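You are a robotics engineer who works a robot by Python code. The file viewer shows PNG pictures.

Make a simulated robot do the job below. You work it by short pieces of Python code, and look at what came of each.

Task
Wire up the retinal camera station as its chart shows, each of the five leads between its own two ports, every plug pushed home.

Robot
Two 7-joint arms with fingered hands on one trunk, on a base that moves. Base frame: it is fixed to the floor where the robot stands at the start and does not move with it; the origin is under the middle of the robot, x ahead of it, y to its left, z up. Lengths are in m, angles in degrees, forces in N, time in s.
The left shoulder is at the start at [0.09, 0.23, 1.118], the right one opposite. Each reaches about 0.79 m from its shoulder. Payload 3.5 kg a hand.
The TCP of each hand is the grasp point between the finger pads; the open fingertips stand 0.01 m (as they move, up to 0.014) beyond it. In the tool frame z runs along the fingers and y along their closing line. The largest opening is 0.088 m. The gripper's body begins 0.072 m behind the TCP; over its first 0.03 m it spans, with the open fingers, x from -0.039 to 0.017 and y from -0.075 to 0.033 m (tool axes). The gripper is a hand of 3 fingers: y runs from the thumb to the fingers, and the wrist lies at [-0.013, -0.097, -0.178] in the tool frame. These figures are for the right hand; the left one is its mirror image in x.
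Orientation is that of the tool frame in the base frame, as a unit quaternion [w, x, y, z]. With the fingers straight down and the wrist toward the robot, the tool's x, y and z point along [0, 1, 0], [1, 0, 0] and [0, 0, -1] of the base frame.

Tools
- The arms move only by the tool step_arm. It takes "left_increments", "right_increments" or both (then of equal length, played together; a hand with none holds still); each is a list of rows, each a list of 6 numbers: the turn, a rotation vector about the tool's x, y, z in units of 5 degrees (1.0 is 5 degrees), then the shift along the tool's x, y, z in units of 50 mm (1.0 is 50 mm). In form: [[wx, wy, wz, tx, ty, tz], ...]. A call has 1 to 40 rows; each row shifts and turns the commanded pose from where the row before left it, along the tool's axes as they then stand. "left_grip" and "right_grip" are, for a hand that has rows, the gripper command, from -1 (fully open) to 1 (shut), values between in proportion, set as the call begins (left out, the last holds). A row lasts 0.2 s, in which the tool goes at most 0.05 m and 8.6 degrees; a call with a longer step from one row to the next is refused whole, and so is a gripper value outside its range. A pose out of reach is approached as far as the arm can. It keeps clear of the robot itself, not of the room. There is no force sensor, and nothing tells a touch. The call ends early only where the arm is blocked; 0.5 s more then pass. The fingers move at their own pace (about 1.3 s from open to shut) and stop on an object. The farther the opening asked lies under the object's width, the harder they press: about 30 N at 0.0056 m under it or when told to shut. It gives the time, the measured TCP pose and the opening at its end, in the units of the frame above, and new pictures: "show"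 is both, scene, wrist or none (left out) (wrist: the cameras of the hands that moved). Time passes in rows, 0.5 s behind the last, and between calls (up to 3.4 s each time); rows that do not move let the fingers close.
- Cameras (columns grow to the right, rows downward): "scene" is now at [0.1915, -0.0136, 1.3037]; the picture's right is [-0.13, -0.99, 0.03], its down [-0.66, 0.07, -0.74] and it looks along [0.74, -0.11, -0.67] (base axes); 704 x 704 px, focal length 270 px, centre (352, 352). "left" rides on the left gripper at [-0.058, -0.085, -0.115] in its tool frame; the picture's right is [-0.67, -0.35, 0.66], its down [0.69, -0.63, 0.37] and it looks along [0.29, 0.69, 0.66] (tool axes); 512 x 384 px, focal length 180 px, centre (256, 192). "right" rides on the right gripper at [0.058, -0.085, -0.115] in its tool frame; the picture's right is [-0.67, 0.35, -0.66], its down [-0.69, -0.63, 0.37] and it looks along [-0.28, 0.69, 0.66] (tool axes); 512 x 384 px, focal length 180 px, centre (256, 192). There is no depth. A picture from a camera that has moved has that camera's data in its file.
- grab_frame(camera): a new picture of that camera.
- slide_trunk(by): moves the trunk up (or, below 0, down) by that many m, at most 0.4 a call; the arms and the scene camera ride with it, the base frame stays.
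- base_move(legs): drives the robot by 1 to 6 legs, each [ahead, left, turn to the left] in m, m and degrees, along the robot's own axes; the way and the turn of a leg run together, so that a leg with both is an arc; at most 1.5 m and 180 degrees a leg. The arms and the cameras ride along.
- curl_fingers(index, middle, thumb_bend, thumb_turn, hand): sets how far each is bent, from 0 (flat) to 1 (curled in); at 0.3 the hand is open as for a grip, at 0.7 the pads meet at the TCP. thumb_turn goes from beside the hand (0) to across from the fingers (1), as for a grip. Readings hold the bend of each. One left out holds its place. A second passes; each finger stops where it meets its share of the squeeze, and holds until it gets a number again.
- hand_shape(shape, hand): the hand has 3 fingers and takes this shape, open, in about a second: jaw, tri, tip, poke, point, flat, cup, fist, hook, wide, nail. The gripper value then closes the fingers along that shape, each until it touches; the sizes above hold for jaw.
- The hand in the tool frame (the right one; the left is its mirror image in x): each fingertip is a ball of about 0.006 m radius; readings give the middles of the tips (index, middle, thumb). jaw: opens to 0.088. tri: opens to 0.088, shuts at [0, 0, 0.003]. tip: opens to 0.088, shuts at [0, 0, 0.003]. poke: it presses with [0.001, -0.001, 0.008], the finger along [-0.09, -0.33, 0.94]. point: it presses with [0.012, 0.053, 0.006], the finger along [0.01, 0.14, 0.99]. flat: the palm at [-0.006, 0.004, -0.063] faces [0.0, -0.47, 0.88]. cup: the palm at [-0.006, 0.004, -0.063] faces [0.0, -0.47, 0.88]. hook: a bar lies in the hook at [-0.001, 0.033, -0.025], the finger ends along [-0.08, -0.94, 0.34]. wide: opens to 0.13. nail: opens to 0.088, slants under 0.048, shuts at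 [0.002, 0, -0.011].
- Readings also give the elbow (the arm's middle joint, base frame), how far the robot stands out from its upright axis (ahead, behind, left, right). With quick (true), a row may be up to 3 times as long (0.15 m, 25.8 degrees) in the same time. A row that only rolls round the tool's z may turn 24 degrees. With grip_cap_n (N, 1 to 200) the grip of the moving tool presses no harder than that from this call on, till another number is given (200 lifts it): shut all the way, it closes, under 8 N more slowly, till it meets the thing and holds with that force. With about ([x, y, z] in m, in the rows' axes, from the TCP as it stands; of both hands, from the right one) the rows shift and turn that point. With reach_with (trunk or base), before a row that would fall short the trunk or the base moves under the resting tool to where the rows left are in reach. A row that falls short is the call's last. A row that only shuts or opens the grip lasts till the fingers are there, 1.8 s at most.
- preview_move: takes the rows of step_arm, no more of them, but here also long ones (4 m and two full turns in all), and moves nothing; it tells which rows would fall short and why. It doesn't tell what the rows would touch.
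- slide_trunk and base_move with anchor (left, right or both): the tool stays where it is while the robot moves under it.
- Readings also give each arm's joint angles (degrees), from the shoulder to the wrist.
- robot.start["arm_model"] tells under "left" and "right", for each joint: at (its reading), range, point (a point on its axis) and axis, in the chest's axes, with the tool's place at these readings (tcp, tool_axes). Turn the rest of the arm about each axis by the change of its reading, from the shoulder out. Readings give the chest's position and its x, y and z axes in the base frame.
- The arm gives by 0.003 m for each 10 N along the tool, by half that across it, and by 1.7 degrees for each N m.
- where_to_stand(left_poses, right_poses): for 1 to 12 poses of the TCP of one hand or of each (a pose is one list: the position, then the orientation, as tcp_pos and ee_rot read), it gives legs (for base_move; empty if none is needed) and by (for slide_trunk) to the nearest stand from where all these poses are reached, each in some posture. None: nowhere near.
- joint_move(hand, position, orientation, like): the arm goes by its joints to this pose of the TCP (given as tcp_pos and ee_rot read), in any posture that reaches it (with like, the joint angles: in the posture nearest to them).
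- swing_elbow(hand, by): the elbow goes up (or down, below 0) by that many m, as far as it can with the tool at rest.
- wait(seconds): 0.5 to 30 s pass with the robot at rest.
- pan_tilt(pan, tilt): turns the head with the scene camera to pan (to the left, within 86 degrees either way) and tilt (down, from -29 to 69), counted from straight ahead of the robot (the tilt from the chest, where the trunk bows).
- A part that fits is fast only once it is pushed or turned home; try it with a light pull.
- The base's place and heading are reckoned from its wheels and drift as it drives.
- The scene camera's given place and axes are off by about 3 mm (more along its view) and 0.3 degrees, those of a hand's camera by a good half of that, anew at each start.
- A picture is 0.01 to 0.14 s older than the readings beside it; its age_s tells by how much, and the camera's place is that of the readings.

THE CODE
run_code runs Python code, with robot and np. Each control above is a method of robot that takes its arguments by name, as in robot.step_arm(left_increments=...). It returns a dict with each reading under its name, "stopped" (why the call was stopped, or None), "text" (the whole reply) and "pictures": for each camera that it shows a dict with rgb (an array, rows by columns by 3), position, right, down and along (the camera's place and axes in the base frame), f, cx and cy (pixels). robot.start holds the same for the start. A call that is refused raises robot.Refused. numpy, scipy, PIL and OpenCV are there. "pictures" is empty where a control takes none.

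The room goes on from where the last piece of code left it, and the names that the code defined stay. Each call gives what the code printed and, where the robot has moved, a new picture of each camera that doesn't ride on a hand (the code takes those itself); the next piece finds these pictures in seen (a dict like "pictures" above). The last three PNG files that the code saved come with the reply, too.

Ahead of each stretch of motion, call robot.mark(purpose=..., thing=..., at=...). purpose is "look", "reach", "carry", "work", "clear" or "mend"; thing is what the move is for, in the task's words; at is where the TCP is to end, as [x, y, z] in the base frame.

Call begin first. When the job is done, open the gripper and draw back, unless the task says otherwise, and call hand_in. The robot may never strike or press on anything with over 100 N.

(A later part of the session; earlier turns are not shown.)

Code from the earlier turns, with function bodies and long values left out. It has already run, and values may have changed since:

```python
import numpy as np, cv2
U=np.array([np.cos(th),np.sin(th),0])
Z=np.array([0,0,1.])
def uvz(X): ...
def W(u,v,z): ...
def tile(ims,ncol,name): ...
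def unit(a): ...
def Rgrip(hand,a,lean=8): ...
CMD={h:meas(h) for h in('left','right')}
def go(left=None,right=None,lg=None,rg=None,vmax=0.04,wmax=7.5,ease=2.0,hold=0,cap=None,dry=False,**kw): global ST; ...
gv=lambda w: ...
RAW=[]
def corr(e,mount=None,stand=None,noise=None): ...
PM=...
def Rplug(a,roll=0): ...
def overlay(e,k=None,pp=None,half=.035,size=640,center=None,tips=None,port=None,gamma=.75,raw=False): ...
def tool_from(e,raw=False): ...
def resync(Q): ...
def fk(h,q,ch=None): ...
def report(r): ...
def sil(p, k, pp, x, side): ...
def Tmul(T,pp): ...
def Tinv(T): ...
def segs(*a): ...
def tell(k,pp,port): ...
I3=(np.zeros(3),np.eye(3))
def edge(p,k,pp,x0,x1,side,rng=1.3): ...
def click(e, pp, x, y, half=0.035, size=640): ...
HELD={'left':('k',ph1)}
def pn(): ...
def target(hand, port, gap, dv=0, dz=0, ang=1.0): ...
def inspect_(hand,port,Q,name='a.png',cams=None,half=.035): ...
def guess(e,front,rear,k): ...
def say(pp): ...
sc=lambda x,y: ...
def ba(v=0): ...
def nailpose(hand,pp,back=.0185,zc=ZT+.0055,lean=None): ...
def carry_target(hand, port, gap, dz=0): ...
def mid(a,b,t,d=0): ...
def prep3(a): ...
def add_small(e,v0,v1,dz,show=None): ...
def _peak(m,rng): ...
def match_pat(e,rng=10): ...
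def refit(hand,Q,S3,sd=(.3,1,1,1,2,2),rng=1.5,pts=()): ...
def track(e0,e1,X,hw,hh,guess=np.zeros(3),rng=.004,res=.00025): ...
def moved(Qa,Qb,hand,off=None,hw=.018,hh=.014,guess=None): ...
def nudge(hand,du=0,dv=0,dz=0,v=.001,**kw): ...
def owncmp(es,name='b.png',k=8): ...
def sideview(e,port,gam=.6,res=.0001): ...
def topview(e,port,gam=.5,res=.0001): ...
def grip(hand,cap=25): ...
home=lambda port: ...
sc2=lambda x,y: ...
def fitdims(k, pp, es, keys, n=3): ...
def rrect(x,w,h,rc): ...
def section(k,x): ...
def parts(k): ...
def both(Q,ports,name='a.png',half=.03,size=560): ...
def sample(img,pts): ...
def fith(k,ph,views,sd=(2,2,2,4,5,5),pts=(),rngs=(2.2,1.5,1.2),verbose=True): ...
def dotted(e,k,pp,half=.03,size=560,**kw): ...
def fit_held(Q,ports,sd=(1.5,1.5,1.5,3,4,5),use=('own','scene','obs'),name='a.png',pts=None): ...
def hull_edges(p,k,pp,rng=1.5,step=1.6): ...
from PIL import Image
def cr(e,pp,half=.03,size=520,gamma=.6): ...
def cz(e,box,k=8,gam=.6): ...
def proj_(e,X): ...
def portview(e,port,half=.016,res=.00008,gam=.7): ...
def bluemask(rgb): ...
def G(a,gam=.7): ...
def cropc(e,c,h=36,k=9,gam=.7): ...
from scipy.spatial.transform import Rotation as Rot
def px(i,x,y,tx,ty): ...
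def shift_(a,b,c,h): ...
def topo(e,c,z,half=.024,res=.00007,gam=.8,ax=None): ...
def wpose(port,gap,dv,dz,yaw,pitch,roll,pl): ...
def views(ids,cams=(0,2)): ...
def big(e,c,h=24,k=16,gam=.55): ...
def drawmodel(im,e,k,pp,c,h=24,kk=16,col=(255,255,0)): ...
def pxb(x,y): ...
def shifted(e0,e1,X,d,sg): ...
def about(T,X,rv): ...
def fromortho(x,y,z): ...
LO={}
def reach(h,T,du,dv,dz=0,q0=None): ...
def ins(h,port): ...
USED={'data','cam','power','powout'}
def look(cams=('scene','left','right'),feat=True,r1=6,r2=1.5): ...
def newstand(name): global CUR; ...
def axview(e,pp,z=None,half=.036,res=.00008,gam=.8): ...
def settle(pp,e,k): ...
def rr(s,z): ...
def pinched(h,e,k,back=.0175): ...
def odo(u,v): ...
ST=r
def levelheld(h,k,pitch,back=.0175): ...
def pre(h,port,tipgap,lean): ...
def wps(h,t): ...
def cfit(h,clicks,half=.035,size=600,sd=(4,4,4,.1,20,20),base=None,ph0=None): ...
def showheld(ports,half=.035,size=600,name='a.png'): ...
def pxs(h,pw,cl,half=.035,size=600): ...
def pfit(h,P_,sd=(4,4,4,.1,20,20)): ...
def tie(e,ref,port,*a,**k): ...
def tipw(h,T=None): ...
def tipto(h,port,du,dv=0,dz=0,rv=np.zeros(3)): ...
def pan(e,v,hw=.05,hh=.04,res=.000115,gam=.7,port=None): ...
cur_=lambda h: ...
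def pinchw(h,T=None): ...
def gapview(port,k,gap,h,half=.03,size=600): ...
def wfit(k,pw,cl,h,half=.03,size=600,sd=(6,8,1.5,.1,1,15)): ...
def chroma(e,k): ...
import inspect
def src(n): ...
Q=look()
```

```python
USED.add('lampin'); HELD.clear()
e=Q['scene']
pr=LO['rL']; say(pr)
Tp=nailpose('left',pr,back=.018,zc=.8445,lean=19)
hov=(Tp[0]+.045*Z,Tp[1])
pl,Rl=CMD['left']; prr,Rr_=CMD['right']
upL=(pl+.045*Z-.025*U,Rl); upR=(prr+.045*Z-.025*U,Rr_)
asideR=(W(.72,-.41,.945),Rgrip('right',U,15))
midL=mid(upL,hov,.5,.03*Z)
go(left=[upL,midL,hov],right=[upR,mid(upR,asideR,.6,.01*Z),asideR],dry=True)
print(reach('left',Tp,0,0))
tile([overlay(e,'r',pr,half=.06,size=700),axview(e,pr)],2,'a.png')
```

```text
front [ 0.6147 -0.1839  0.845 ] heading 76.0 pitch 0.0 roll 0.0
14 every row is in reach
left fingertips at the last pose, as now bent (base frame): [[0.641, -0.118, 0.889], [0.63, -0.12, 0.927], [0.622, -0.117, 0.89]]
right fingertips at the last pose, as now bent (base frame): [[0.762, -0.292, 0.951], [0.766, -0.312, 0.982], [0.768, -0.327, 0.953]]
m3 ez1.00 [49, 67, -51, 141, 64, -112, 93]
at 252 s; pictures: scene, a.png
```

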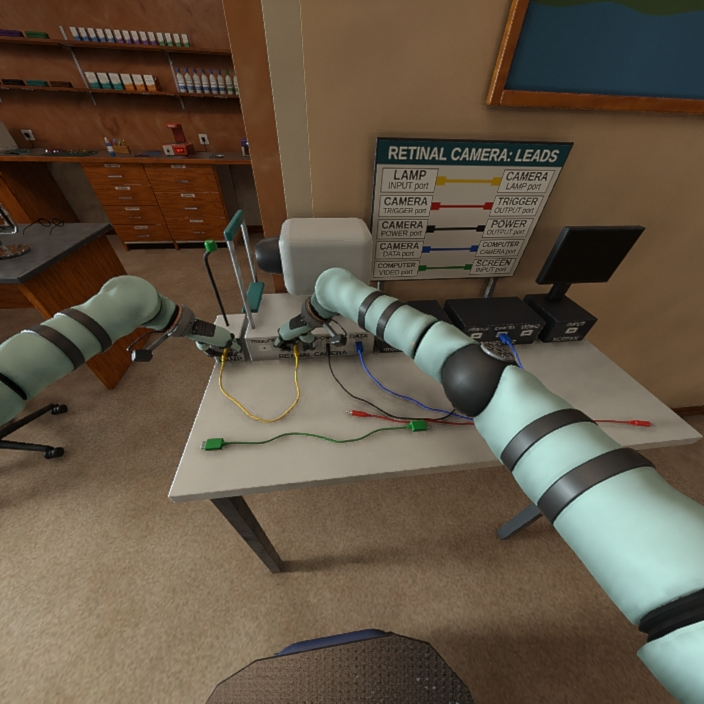

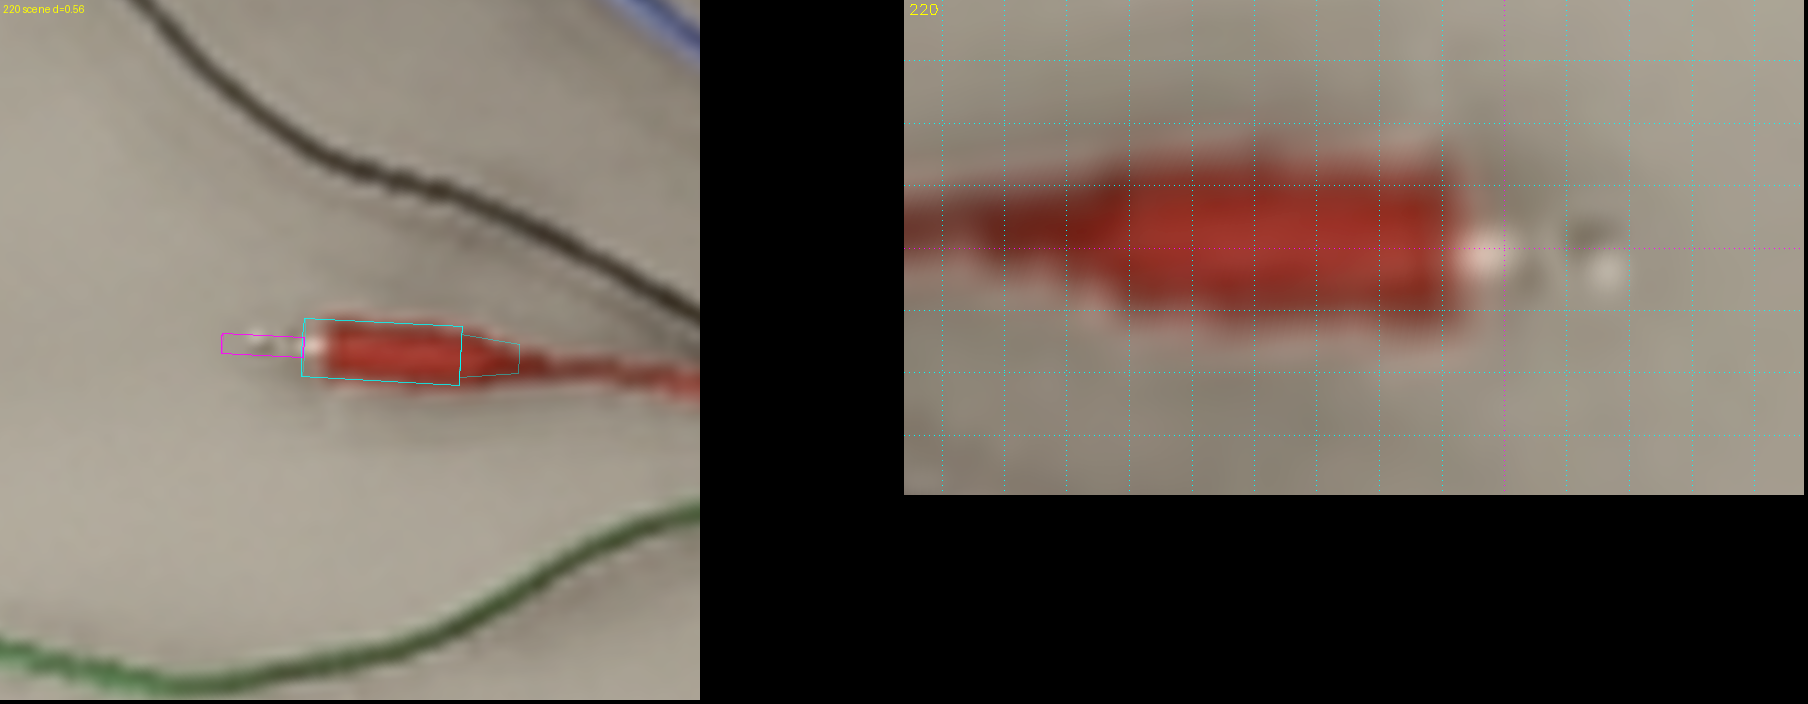

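```python
pr=LO['rL']; pr=(pr[0]-.0035*pr[1][:,0]+.0004*pr[1][:,1],Rot.from_rotvec([0,0,np.radians(-1.5)]).as_matrix()@pr[1]); LO['rL']=pr
Tp=nailpose('left',pr,back=.018,zc=.8445,lean=19)
hov=(Tp[0]+.028*Z,Tp[1])
midL=mid(upL,hov,.55,.035*Z)
go(left=[upL,midL,hov,Tp],right=[upR,mid(upR,asideR,.6,.01*Z),asideR],dry=True)
robot.mark(purpose='clear',thing='yellow lead',at=upL[0].tolist())
go(left=[CMD['left']],lg=gv(.024),cap=20,hold=2,ease=0)
go(left=[upL],right=[upR],vmax=.02,ease=1)
Q=look(r1=8,r2=3)
tile([pan(Q['scene'],0,hw=.12,hh=.04,res=.00025),pan(Q['left'],.08,hw=.06,hh=.04,res=.00025),pan(Q['right'],-.0,hw=.12,hh=.04,res=.00025),G(Q['left']['raw']['rgb']),G(Q['right']['raw']['rgb'])],2,'a.png')
```

```text
15 every row is in reach
left fingertips at the last pose, as now bent (base frame): [[0.64, -0.122, 0.844], [0.629, -0.123, 0.882], [0.622, -0.12, 0.845]]
right fingertips at the last pose, as now bent (base frame): [[0.762, -0.292, 0.952], [0.766, -0.312, 0.983], [0.768, -0.327, 0.953]]
left uvz [0.7777 0.0801 0.8739] err [-0.5 -0.   0.6] rot [-0.  -0.1 -0. ] w 0.0237 q [ 81  49 -60  56 133 -72 -62]
right uvz [ 0.7767 -0.0767  0.8775] err [-0.3  1.6 -0.5] rot [ 0.1 -0.  -0.2] w 0.0239 q [ 91  18 -58  41 112 -67 -41]
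t 253.5 stopped None
left uvz [0.7534 0.0806 0.9193] err [0.3 0.5 1. ] rot [-0.  -0.1 -0. ] w 0.0237 q [ 82  57 -60  69 133 -73 -54]
right uvz [ 0.7505 -0.0784  0.9213] err [-1.5 -0.1 -1.7] rot [ 0.1 -0.  -0.2] w 0.0239 q [ 93  27 -62  57 113 -68 -28]
t 254.8 stopped None
223 scene 46 0 ['trig(0.0,-0.1)', 'trigout(0.0,-0.1)', 'screen(0.2,-0.2)']
224 left 2 3 []
225 right 0 18 []
at 255 s; pictures: scene, a.png
```

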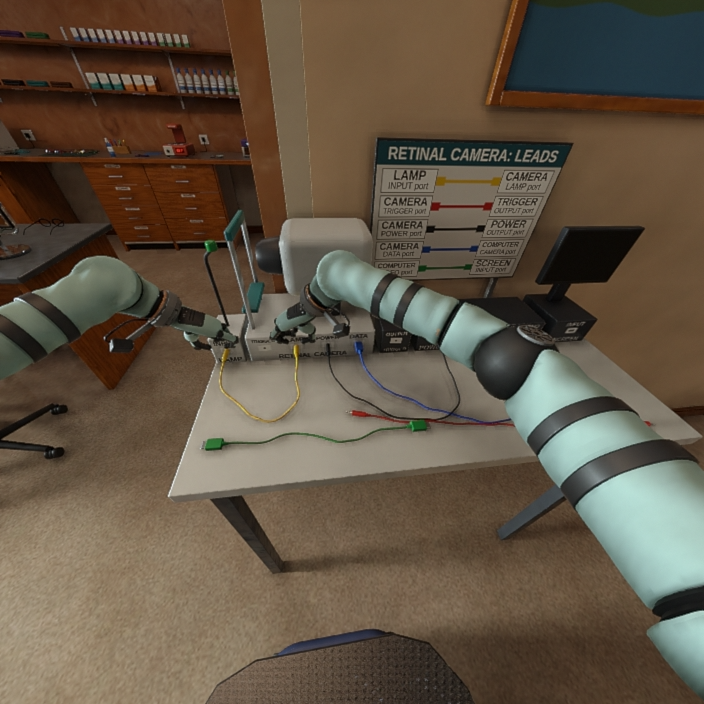

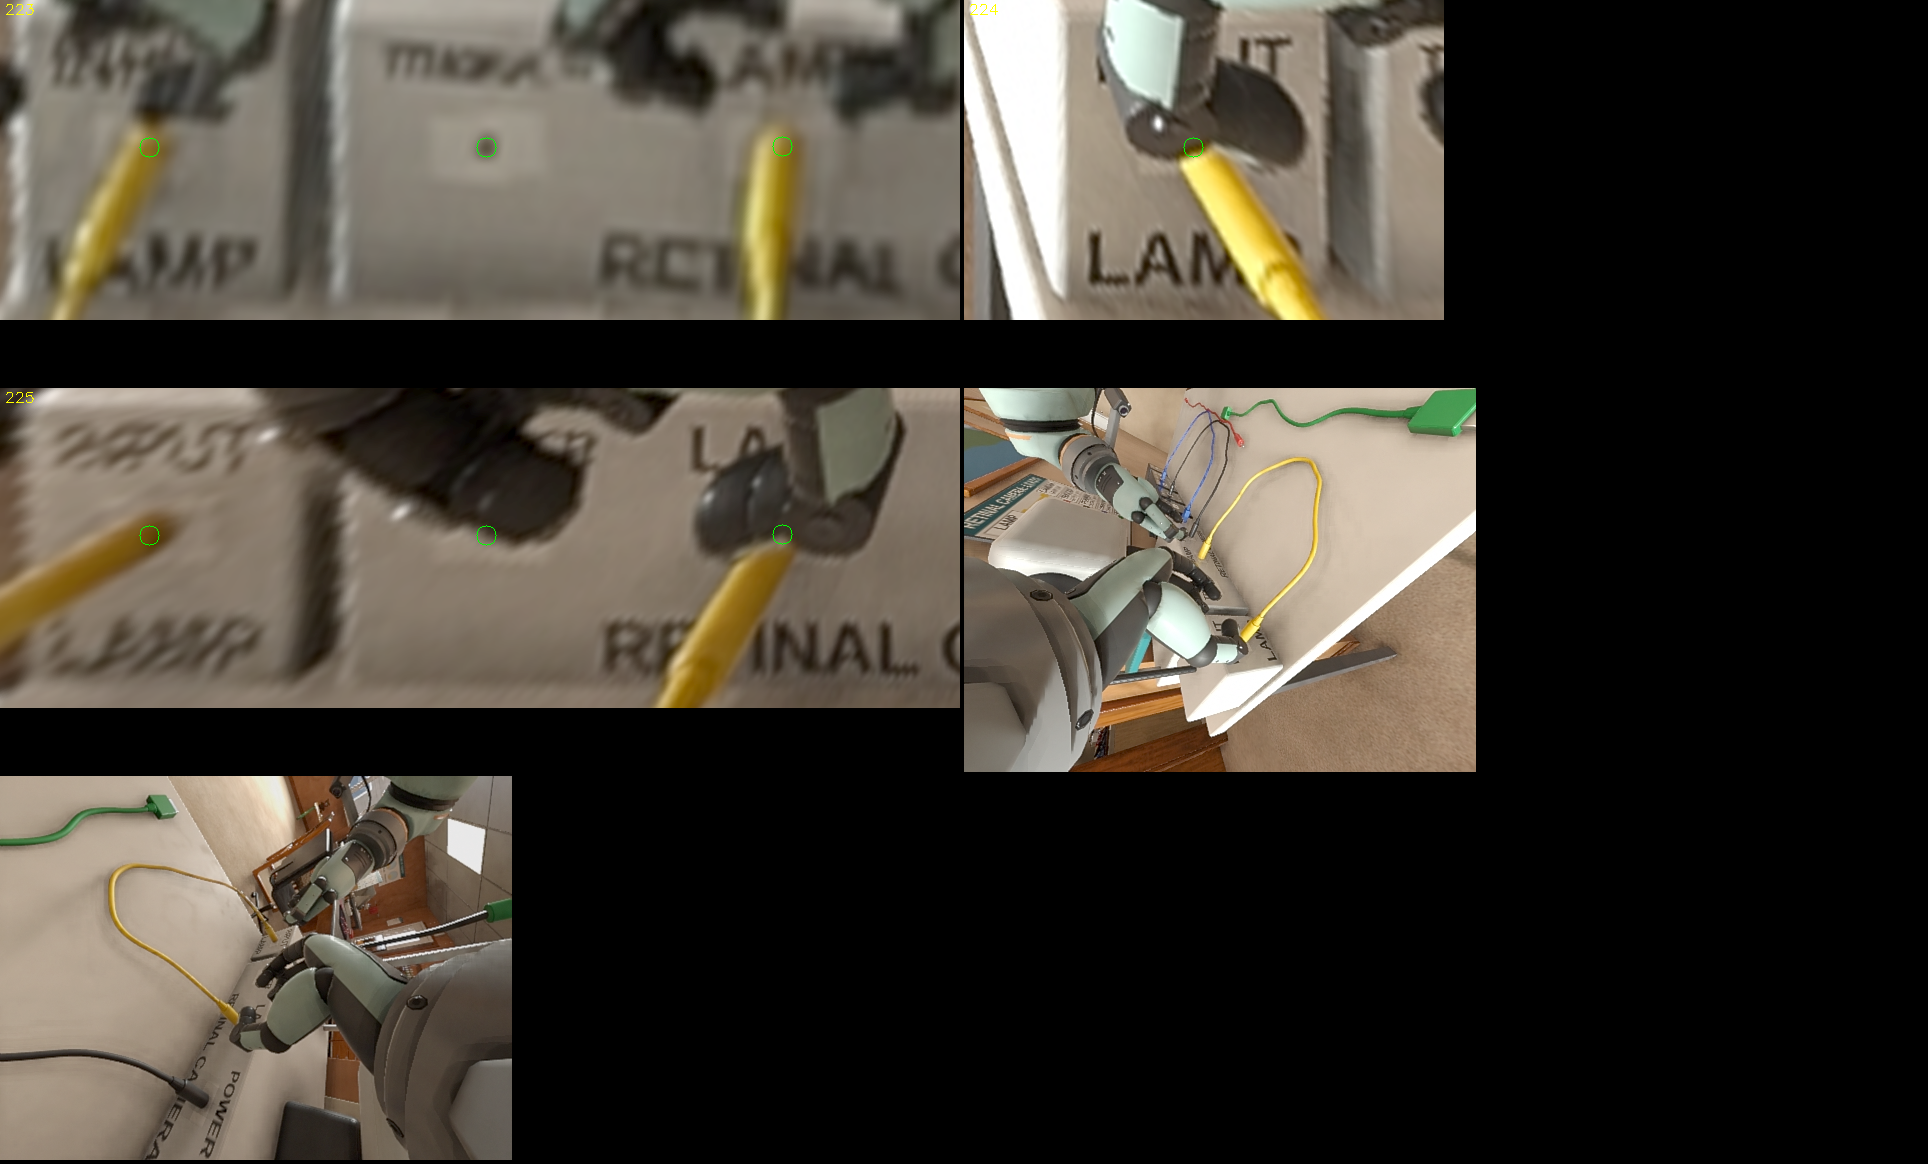

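```python
tile(gapview('lampin','y',0,'right')+gapview('lamp','y',0,'left'),3,'b.png')
robot.mark(purpose='reach',thing='red lead (left plug)',at=Tp[0].tolist())
go(left=[midL,hov],right=[mid(upR,asideR,.7,.01*Z),asideR],lg=gv(.021),vmax=.04,wmax=7.5)
Q=look(r1=8,r2=3); ba(2)
pr=LO['rL']
tile([overlay(Q[c],'r',pr,half=.03,size=600) for c in ('left','right','scene')]+[axview(Q['left'],pr,res=.00012),G(Q['left']['raw']['rgb']),G(Q['right']['raw']['rgb'])],3,'a.png')
```

```text
left uvz [ 0.611  -0.2016  0.8648] err [ 0.9 -2.4  2.3] rot [-0.1 -0.2  0. ] w 0.022 q [ 108   16  -91   90   86 -101  112]
right uvz [ 0.719  -0.41    0.9426] err [-1.  -0.  -2.4] rot [ 0.5 -0.1  0. ] w 0.0239 q [ 75  67 -48  71 140 -87 -53]
t 258.2 stopped None
226 scene 47 0 ['trigout(0.0,-0.3)', 'printer(-0.1,0.1)', 'video(0.3,0.2)', 'screen(-0.0,-0.0)']
227 left 5 26 ['trig(-0.4,-0.0)', 'trigout(-0.5,-0.2)']
228 right 0 9 []
227 s100 left 33 rms 0.03 [ 0.   0.4  0.5 -0.6  0.9  0.2]
228 s100 right 9 rms 0.02 [ 0.6 -0.3  0.7 -0.  -0.5 -0.3]
at 258 s; pictures: scene, b.png, a.png
```

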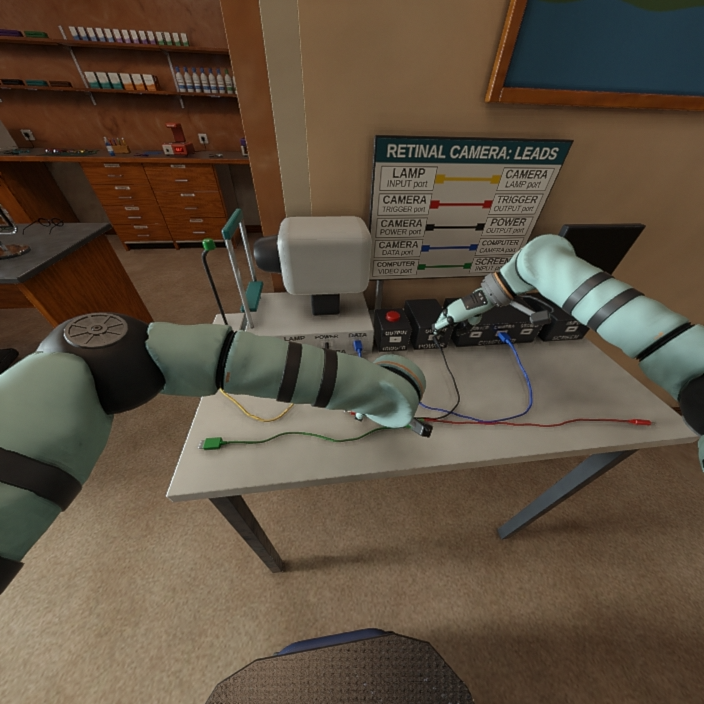

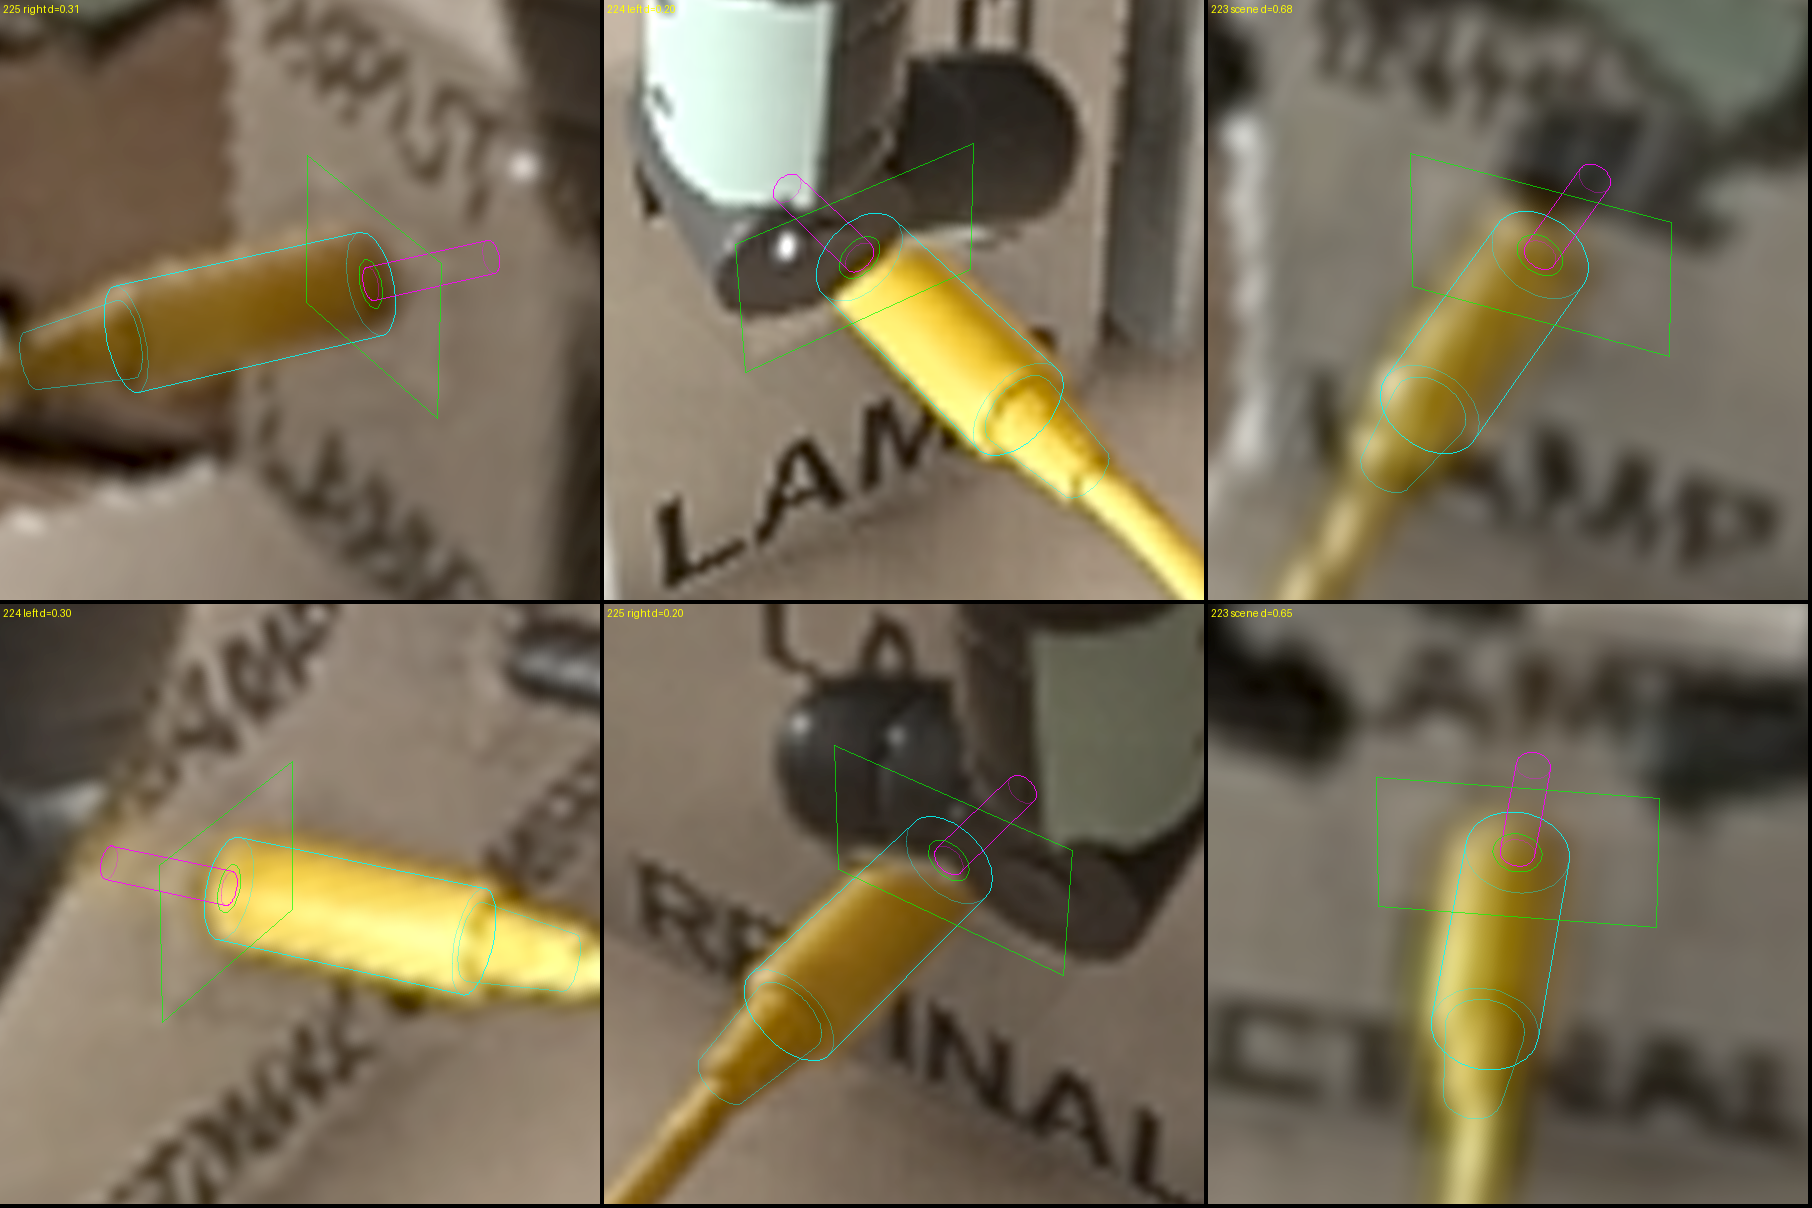

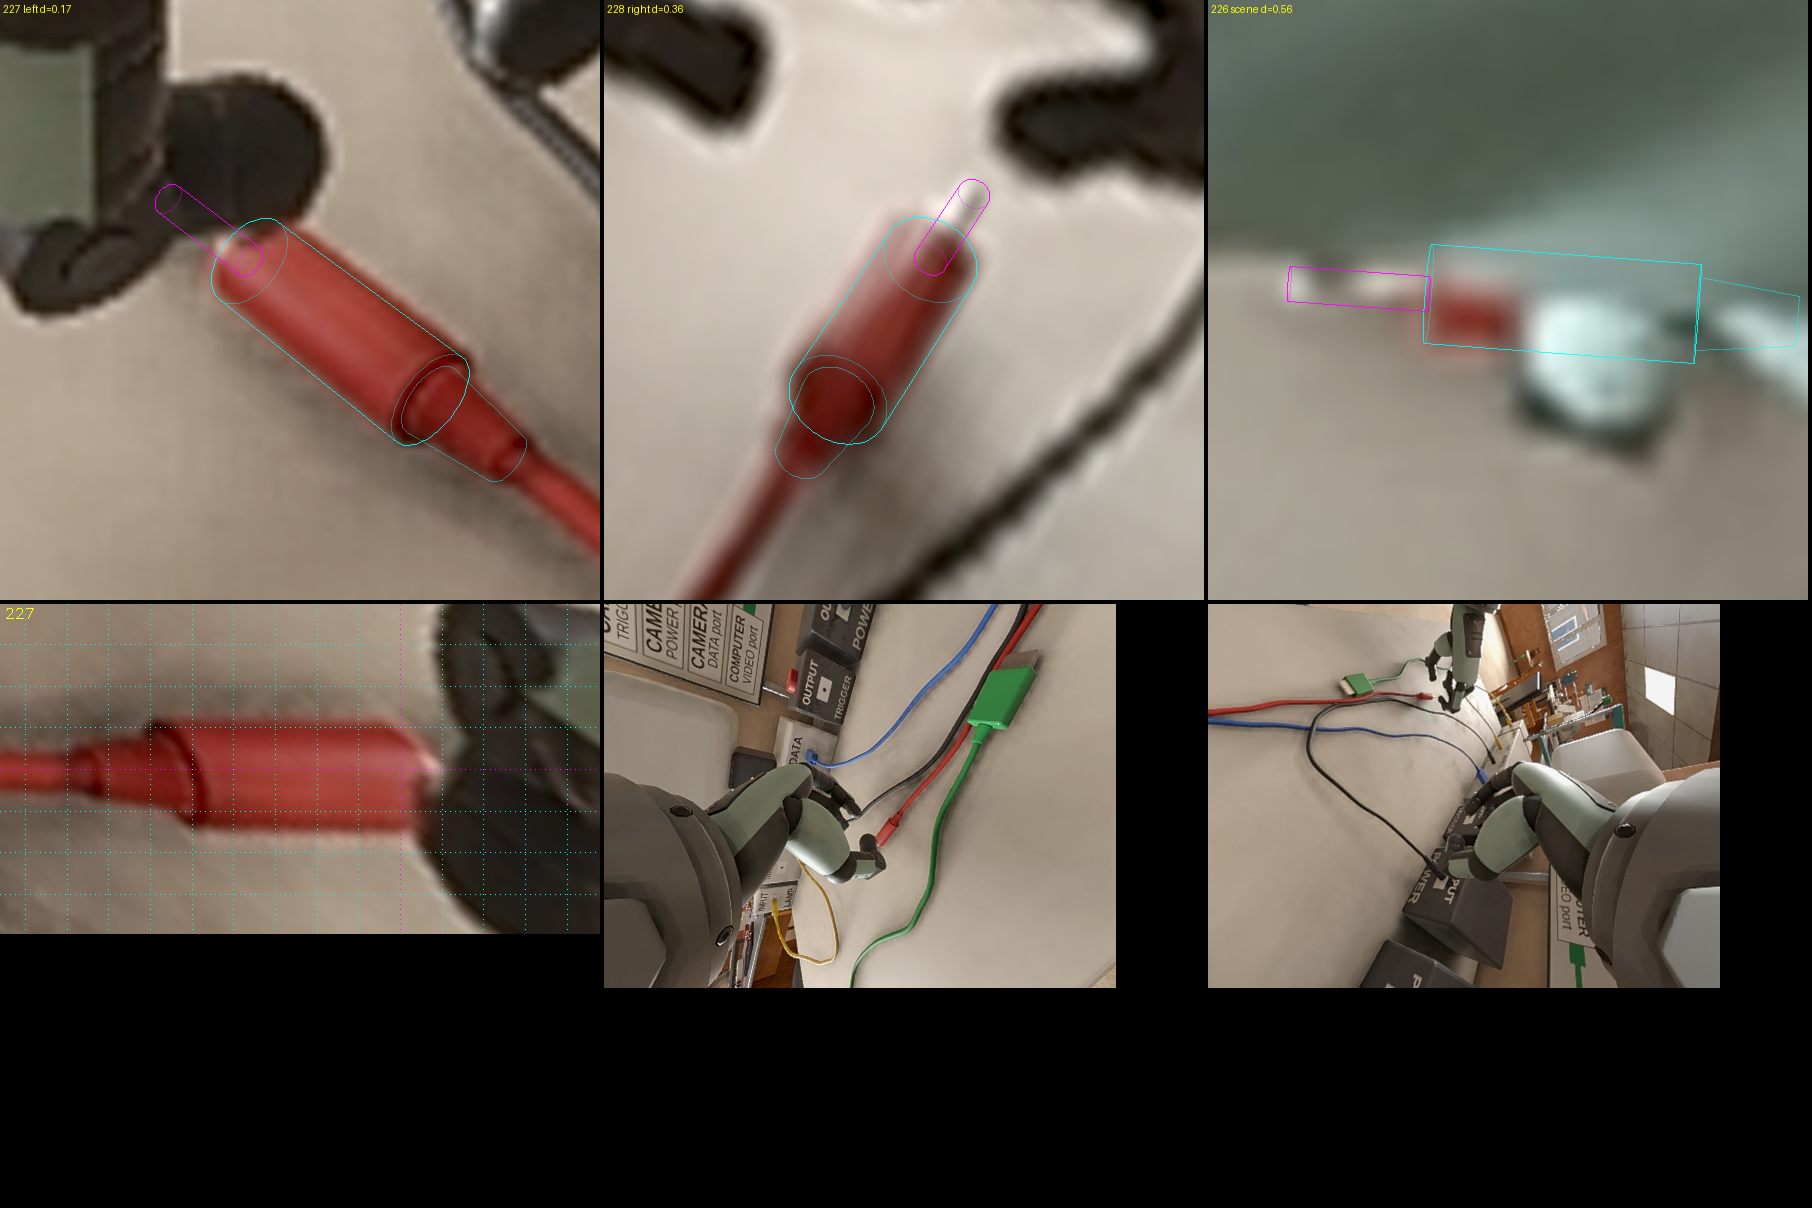

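```python
PM['r'].update(r=.0052,sr=.0039,sr2=.0028)
pr=fith('r',LO['rL'],[(Q['left'],I3),(Q['right'],I3)],sd=(1,1.5,.5,.1,1,3)); say(pr); LO['rL']=pr
resync(Q)
Tp=nailpose('left',pr,back=.018,zc=.8445,lean=19)
print(uvz(Tp[0]-CMD['left'][0])*1e3, uvz(Tp[0]))
go(left=[Tp],vmax=.012,ease=1)
Q=look(); 
T=tool_from(Q['left']); tp=np.array(ST['left_fingertips']); tw=T[0]+tp@T[1].T
print('tips in plug frame',np.round((tw[[0,2]]-pr[0])@pr[1]*1e3,1), tw[:,2])
tile([overlay(Q[c],'r',pr,half=.03,size=600,tips=tw[[0,2]]) for c in ('left','right','scene')],3,'a.png')
```

```text
change [-0.47  0.15  0.17  0.   -0.49 -0.46] +- [0.28 0.21 0.29 0.1  0.59 0.44] tip sd [0.29 0.36] n [44, 20] med [0.3, 0.49]
front [ 0.6132 -0.1876  0.8452] heading 74.0 pitch 0.5 roll 0.0
left cmd moved by [ 1.1 -2.9  2. ] [-0.1  -0.04 -0.21]
right cmd moved by [-0.6 -1.7 -3.3] [ 0.37 -0.08  0.12]
[ -1.4873   2.5405 -30.0249] [ 0.6098 -0.1995  0.8345]
left uvz [ 0.6081 -0.1983  0.8366] err [-1.7  1.2  2.1] rot [-0.  -0.1  0.5] w 0.0227 q [105  15 -94  88  82 -98 112]
right uvz [ 0.7189 -0.4099  0.9426] err [-0.5  1.8  0.9] rot [ 0.1 -0.  -0.1] w 0.0239 q [ 74  67 -48  70 140 -87 -54]
t 259.6 stopped None
229 scene 47 0 ['trig(-0.0,-0.2)', 'trigout(0.1,0.1)', 'printer(0.2,0.1)', 'video(0.3,0.1)', 'screen(0.2,0.0)']
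230 left 3 24 ['trigout(0.8,-1.2)']
231 right 0 9 []
tips in plug frame [[-17.2 -14.9  -0.8]
 [-16.3  19.4   0.8]] [0.8442 0.8754 0.8458]
at 260 s; pictures: scene, a.png
```

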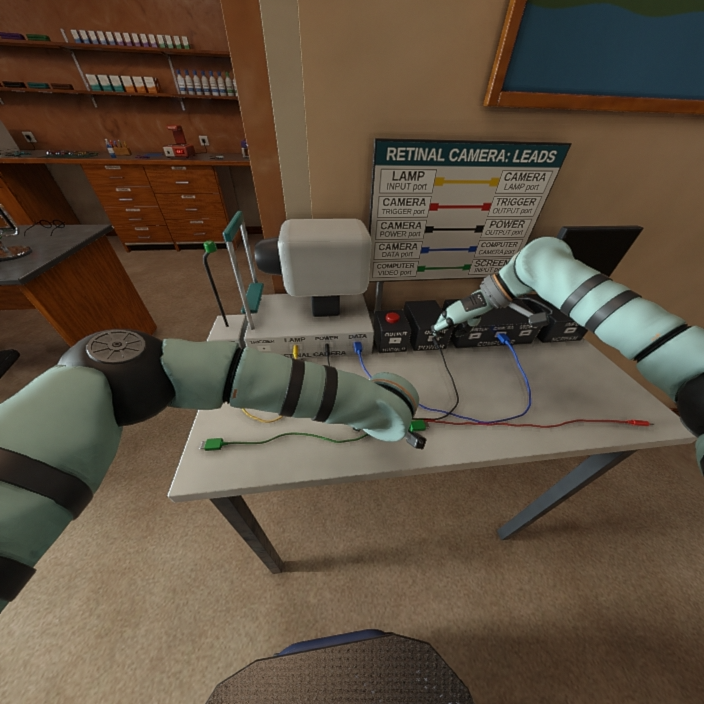

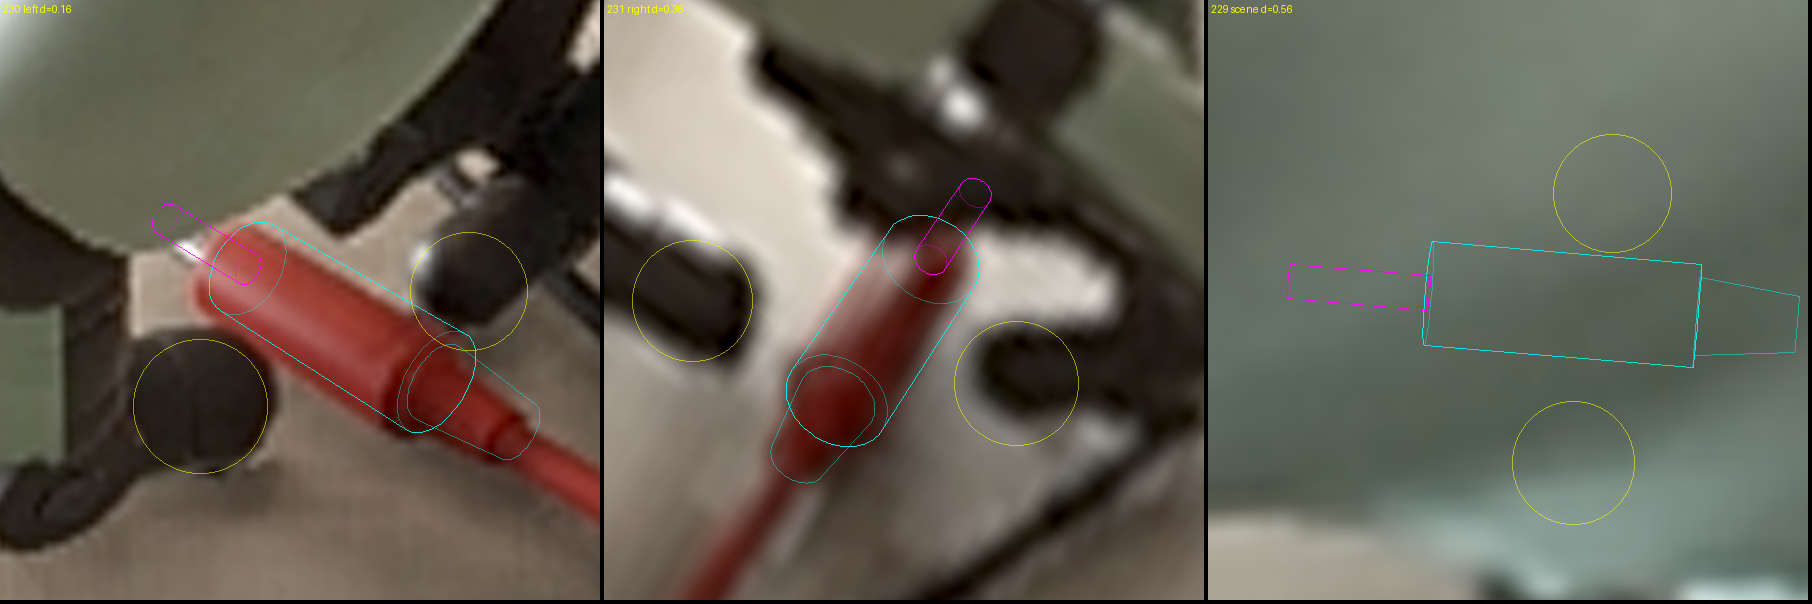

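```python
go(left=[CMD['left']],lg=1,cap=5,hold=4,ease=0)
Q=look(); ba(2)
pw=pinched('left',Q['left'],'r',back=.0175)
T=tool_from(Q['left']); tp=np.array(ST['left_fingertips']); tw=T[0]+tp@T[1].T
pw=(np.r_[pw[0][:2],.8455],pw[1])
pw=fith('r',pw,[(Q['left'],I3)],sd=(2,2,1,.1,3,6)); say(pw)
print('tips in plug frame',np.round((tw[[0,2]]-pw[0])@pw[1]*1e3,1), tw[:,2])
tile([overlay(Q[c],'r',pw,half=.03,size=600,tips=tw[[0,2]]) for c in ('left','right')],2,'a.png')
```

```text
left uvz [ 0.6083 -0.1983  0.8365] err [-1.5  1.2  2. ] rot [-0.2 -0.1  0.5] w 0.0096 q [105  15 -94  88  82 -98 112]
right uvz [ 0.7191 -0.4097  0.9426] err [-0.3  2.   0.9] rot [ 0.1 -0.  -0.1] w 0.0239 q [ 74  67 -48  71 140 -87 -53]
t 261.1 stopped None
232 scene 47 0 ['trig(0.1,-0.1)', 'trigout(-0.0,-0.0)', 'printer(0.0,0.2)', 'video(0.2,0.1)', 'screen(-0.0,-0.0)']
233 left 3 24 ['trigout(0.7,-1.0)']
234 right 0 9 []
233 s102 left 28 rms 0.03 [ 1.6 -0.6  1.   0.   1.  -0.2]
234 s102 right 9 rms 0.02 [ 0.5 -0.2  0.7 -0.  -0.4 -0.3]
change [ 0.88 -0.94  0.55  0.    1.41 -1.98] +- [1.18 0.91 0.84 0.1  2.5  2.71] tip sd [1.12 1.05] n [33] med [0.4]
front [ 0.6132 -0.1875  0.8461] heading 72.4 pitch -1.4 roll -0.0
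tips in plug frame [[-18.5  -9.1  -0.7]
 [-18.3   9.7  -0. ]] [0.8458 0.8797 0.8465]
at 261 s; pictures: scene, a.png
```

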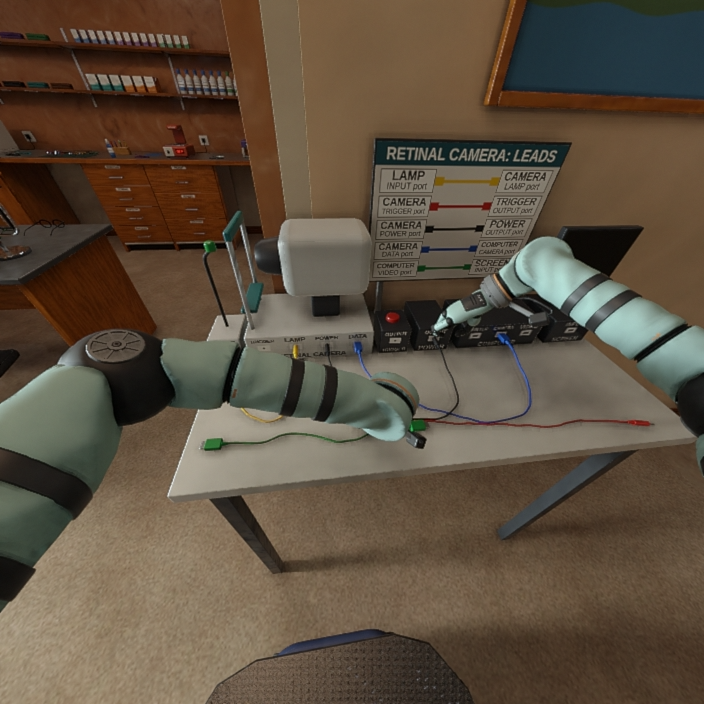

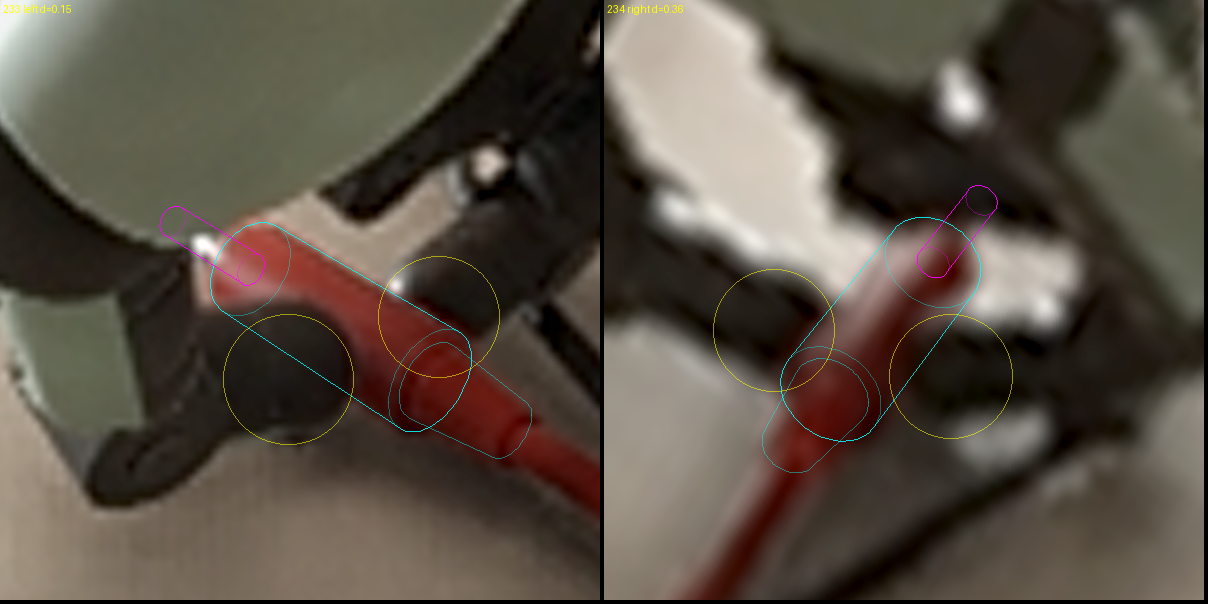

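```python
def ray(e,px):
    p=corr(e); d=p['along']+p['right']*(px[0]-p['cx'])/p['f']+p['down']*(px[1]-p['cy'])/p['f']; return p['position'],unit(d)
def tri2(obs):
    A=np.zeros((3,3));b=np.zeros(3)
    for e,px in obs:
        o,d=ray(e,px); M=np.eye(3)-np.outer(d,d); A+=M; b+=M@o
    X=np.linalg.solve(A,b); return X,[round(float(np.linalg.norm(np.cross(X-ray(e,px)[0],ray(e,px)[1]))),4) for e,px in obs]
E={e['id']:e for e in RAW} if isinstance(RAW,list) else RAW
X,r_=tri2([(E[223],(210,246)),(E[225],(499,135))]); print('lamp head',uvz(X),r_)
tile([G(E[225]['raw']['rgb']).resize((1024,768)),G(E[223]['raw']['rgb'][180:380,170:370]).resize((768,768),Image.BICUBIC)],2,'a.png')
T=tool_from(Q['left']); HELD['left']=('r',Tmul(Tinv(T),(pw[0],Rplug(unit(pw[1][:,0]*[1,1,0])))))
Tq=pre('left','trig',.016,18); print(uvz(Tq[0]), uvz(Tq[0]+Tq[1]@np.array([.013,-.097,-.178])))
```

```text
lamp head [0.8115 0.0546 1.1138] [0.0005, 0.0005]
[ 0.7473 -0.0022  0.8725] [0.7013 0.0933 1.0458]
at 261 s; pictures: none, as the robot has not moved
```

```python
resync(Q)
p0,R0=CMD['left']
Tq=pre('left','trig',.018,18)
w0=(p0+.024*Z,R0)
w1=(W(.635,-.135,.905),mid((p0,R0),Tq,.2)[1])
w2=(W(.675,-.025,.915),mid((p0,R0),Tq,.65)[1])
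w3=(W(.715,.012,.895),mid((p0,R0),Tq,.97)[1])
obsR=(W(.757,-.158,.908),Rgrip('right',U,15))
go(left=[w0,w1,w2,w3,Tq],right=[(W(.73,-.28,.94),obsR[1]),obsR],dry=True)
robot.mark(purpose='carry',thing='red lead to CAMERA TRIGGER port',at=Tq[0].tolist())
go(left=[w0],lg=1,cap=13,vmax=.008,ease=0)
print(ST['left_grip_width'])
if ST['left_grip_width']>.006:
    go(left=[w1,w2,w3,Tq],right=[(W(.73,-.28,.94),obsR[1]),obsR],vmax=.025,wmax=6)
Q=look(); ba(2)
showheld({'left':'trig'},half=.03)
```

```text
left cmd moved by [-0.1  0.2  1.3] [-0.26  0.11  0.36]
right cmd moved by [ 0.   0.4 -0. ] [0.02 0.   0.01]
14 every row is in reach
left fingertips at the last pose, as now bent (base frame): [[0.734, 0.091, 0.881], [0.732, 0.103, 0.914], [0.731, 0.11, 0.882]]
right fingertips at the last pose, as now bent (base frame): [[0.766, -0.035, 0.917], [0.769, -0.056, 0.949], [0.771, -0.072, 0.919]]
left uvz [ 0.6101 -0.1964  0.857 ] err [ 0.4  2.9 -2.8] rot [0.3 0.1 0. ] w 0.0059 q [ 107   17  -92   90   85 -100  112]
right uvz [ 0.7193 -0.41    0.9428] err [-0.1  1.3  1.1] rot [ 0.1 -0.  -0.1] w 0.0239 q [ 74  67 -48  71 140 -87 -53]
t 263.1 stopped None
0.0059
235 scene 47 0 ['trigout(-0.0,0.0)', 'printer(-0.0,0.3)', 'video(0.1,0.1)', 'screen(-0.0,0.0)']
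236 left 4 25 ['trigout(0.0,-0.4)']
237 right 1 9 []
236 s103 left 30 rms 0.02 [ 0.7  0.   0.2  0.3 -0.2 -0.4]
237 s103 right 10 rms 0.02 [ 0.2 -0.3  0.8  0.3 -0.8 -0.5]
left tip-port mm [-171.88 -170.73  -15.53] yaw 72.3 pitch 0.1 roll 0.2
   tips in plug frame [[-18.2, -9.6, -1.9], [-18.3, 9.7, 0.4]]
at 263 s; pictures: scene, a.png
```

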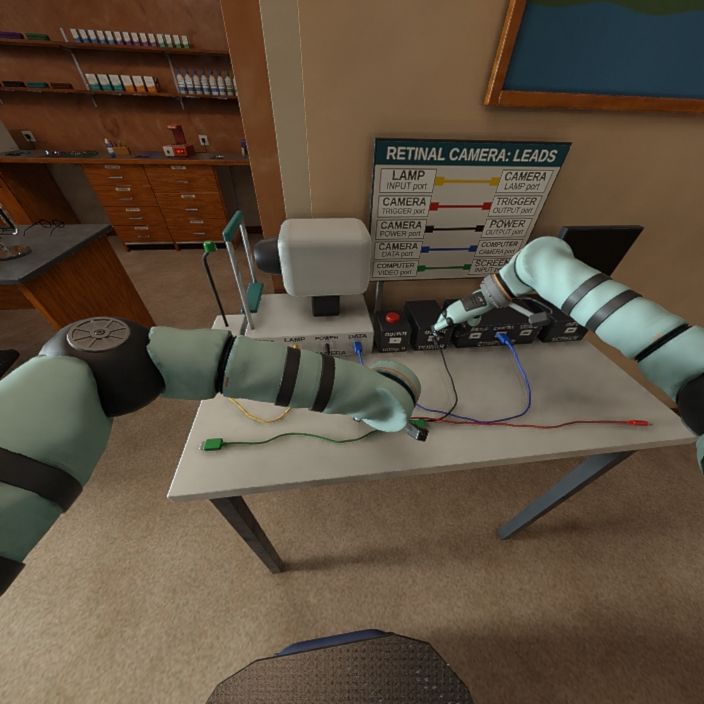

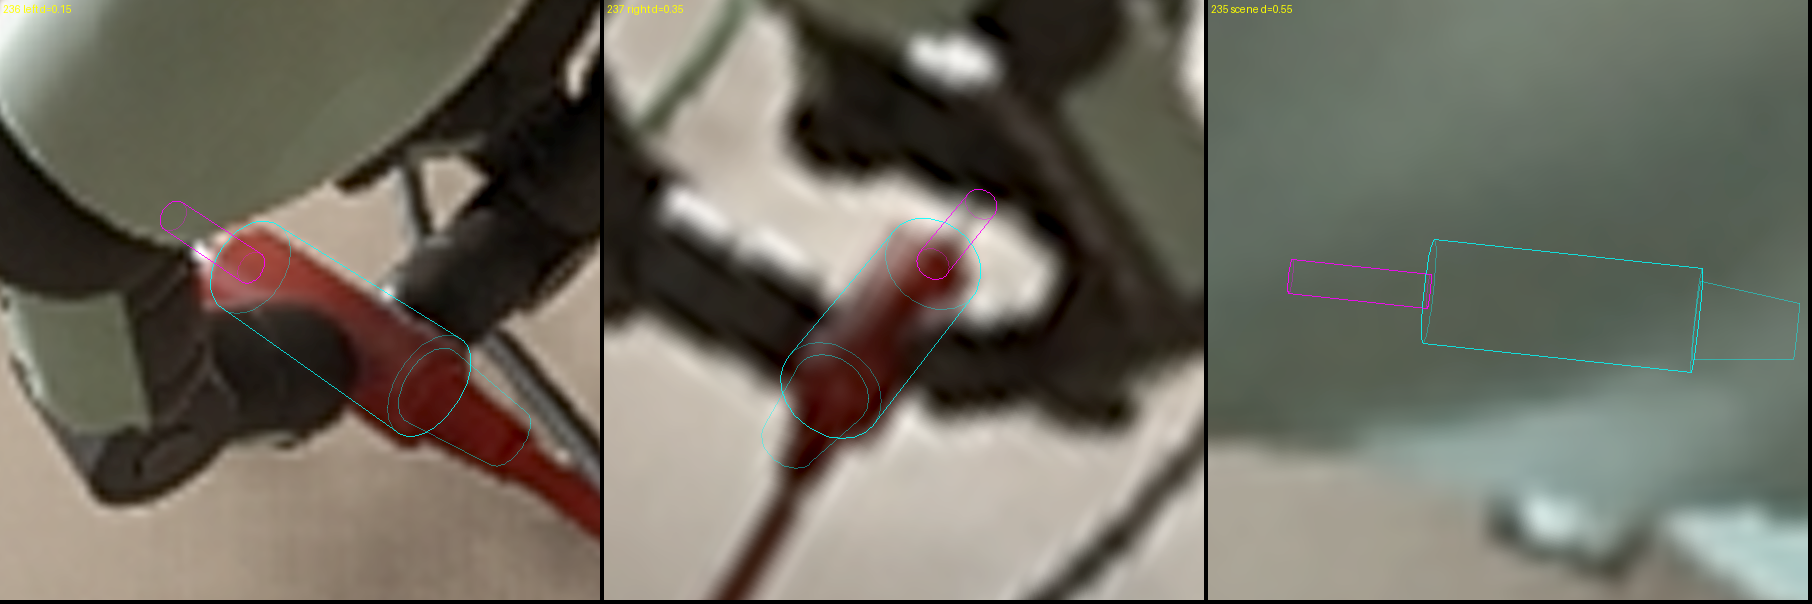

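```python
go(left=[w1,w2,w3,Tq],right=[(W(.73,-.28,.94),obsR[1]),obsR],vmax=.025,wmax=6)
Q=look(); ba(2)
showheld({'left':'trig'},half=.03)
```

```text
left uvz [0.7448 0.0013 0.8694] err [-0.5  3.5 -3.1] rot [-0.  -0.1 -0.3] w 0.0058 q [ 84  50 -70  73 123 -57 -48]
right uvz [ 0.7551 -0.1574  0.9081] err [-1.9  0.6  0.1] rot [-0.2  0.   0. ] w 0.0239 q [ 87  36 -58  62 118 -72 -38]
t 267.6 stopped None
238 scene 44 0 ['trigout(0.1,0.2)', 'screen(-0.1,-0.0)']
239 left 5 4 []
240 right 0 7 []
239 s104 left 9 rms 0.02 [-0.4 -0.2 -0.5  0.5  0.3 -1.1]
240 s104 right 7 rms 0.03 [ 0.3  0.   0.3  0.5 -0.5 -0.3]
left tip-port mm [-17.92   1.89  -3.22] yaw -0.4 pitch -0.8 roll 0.0
   tips in plug frame [[-18.1, -8.8, -2.0], [-18.3, 9.7, 0.4]]
at 268 s; pictures: scene, a.png
```

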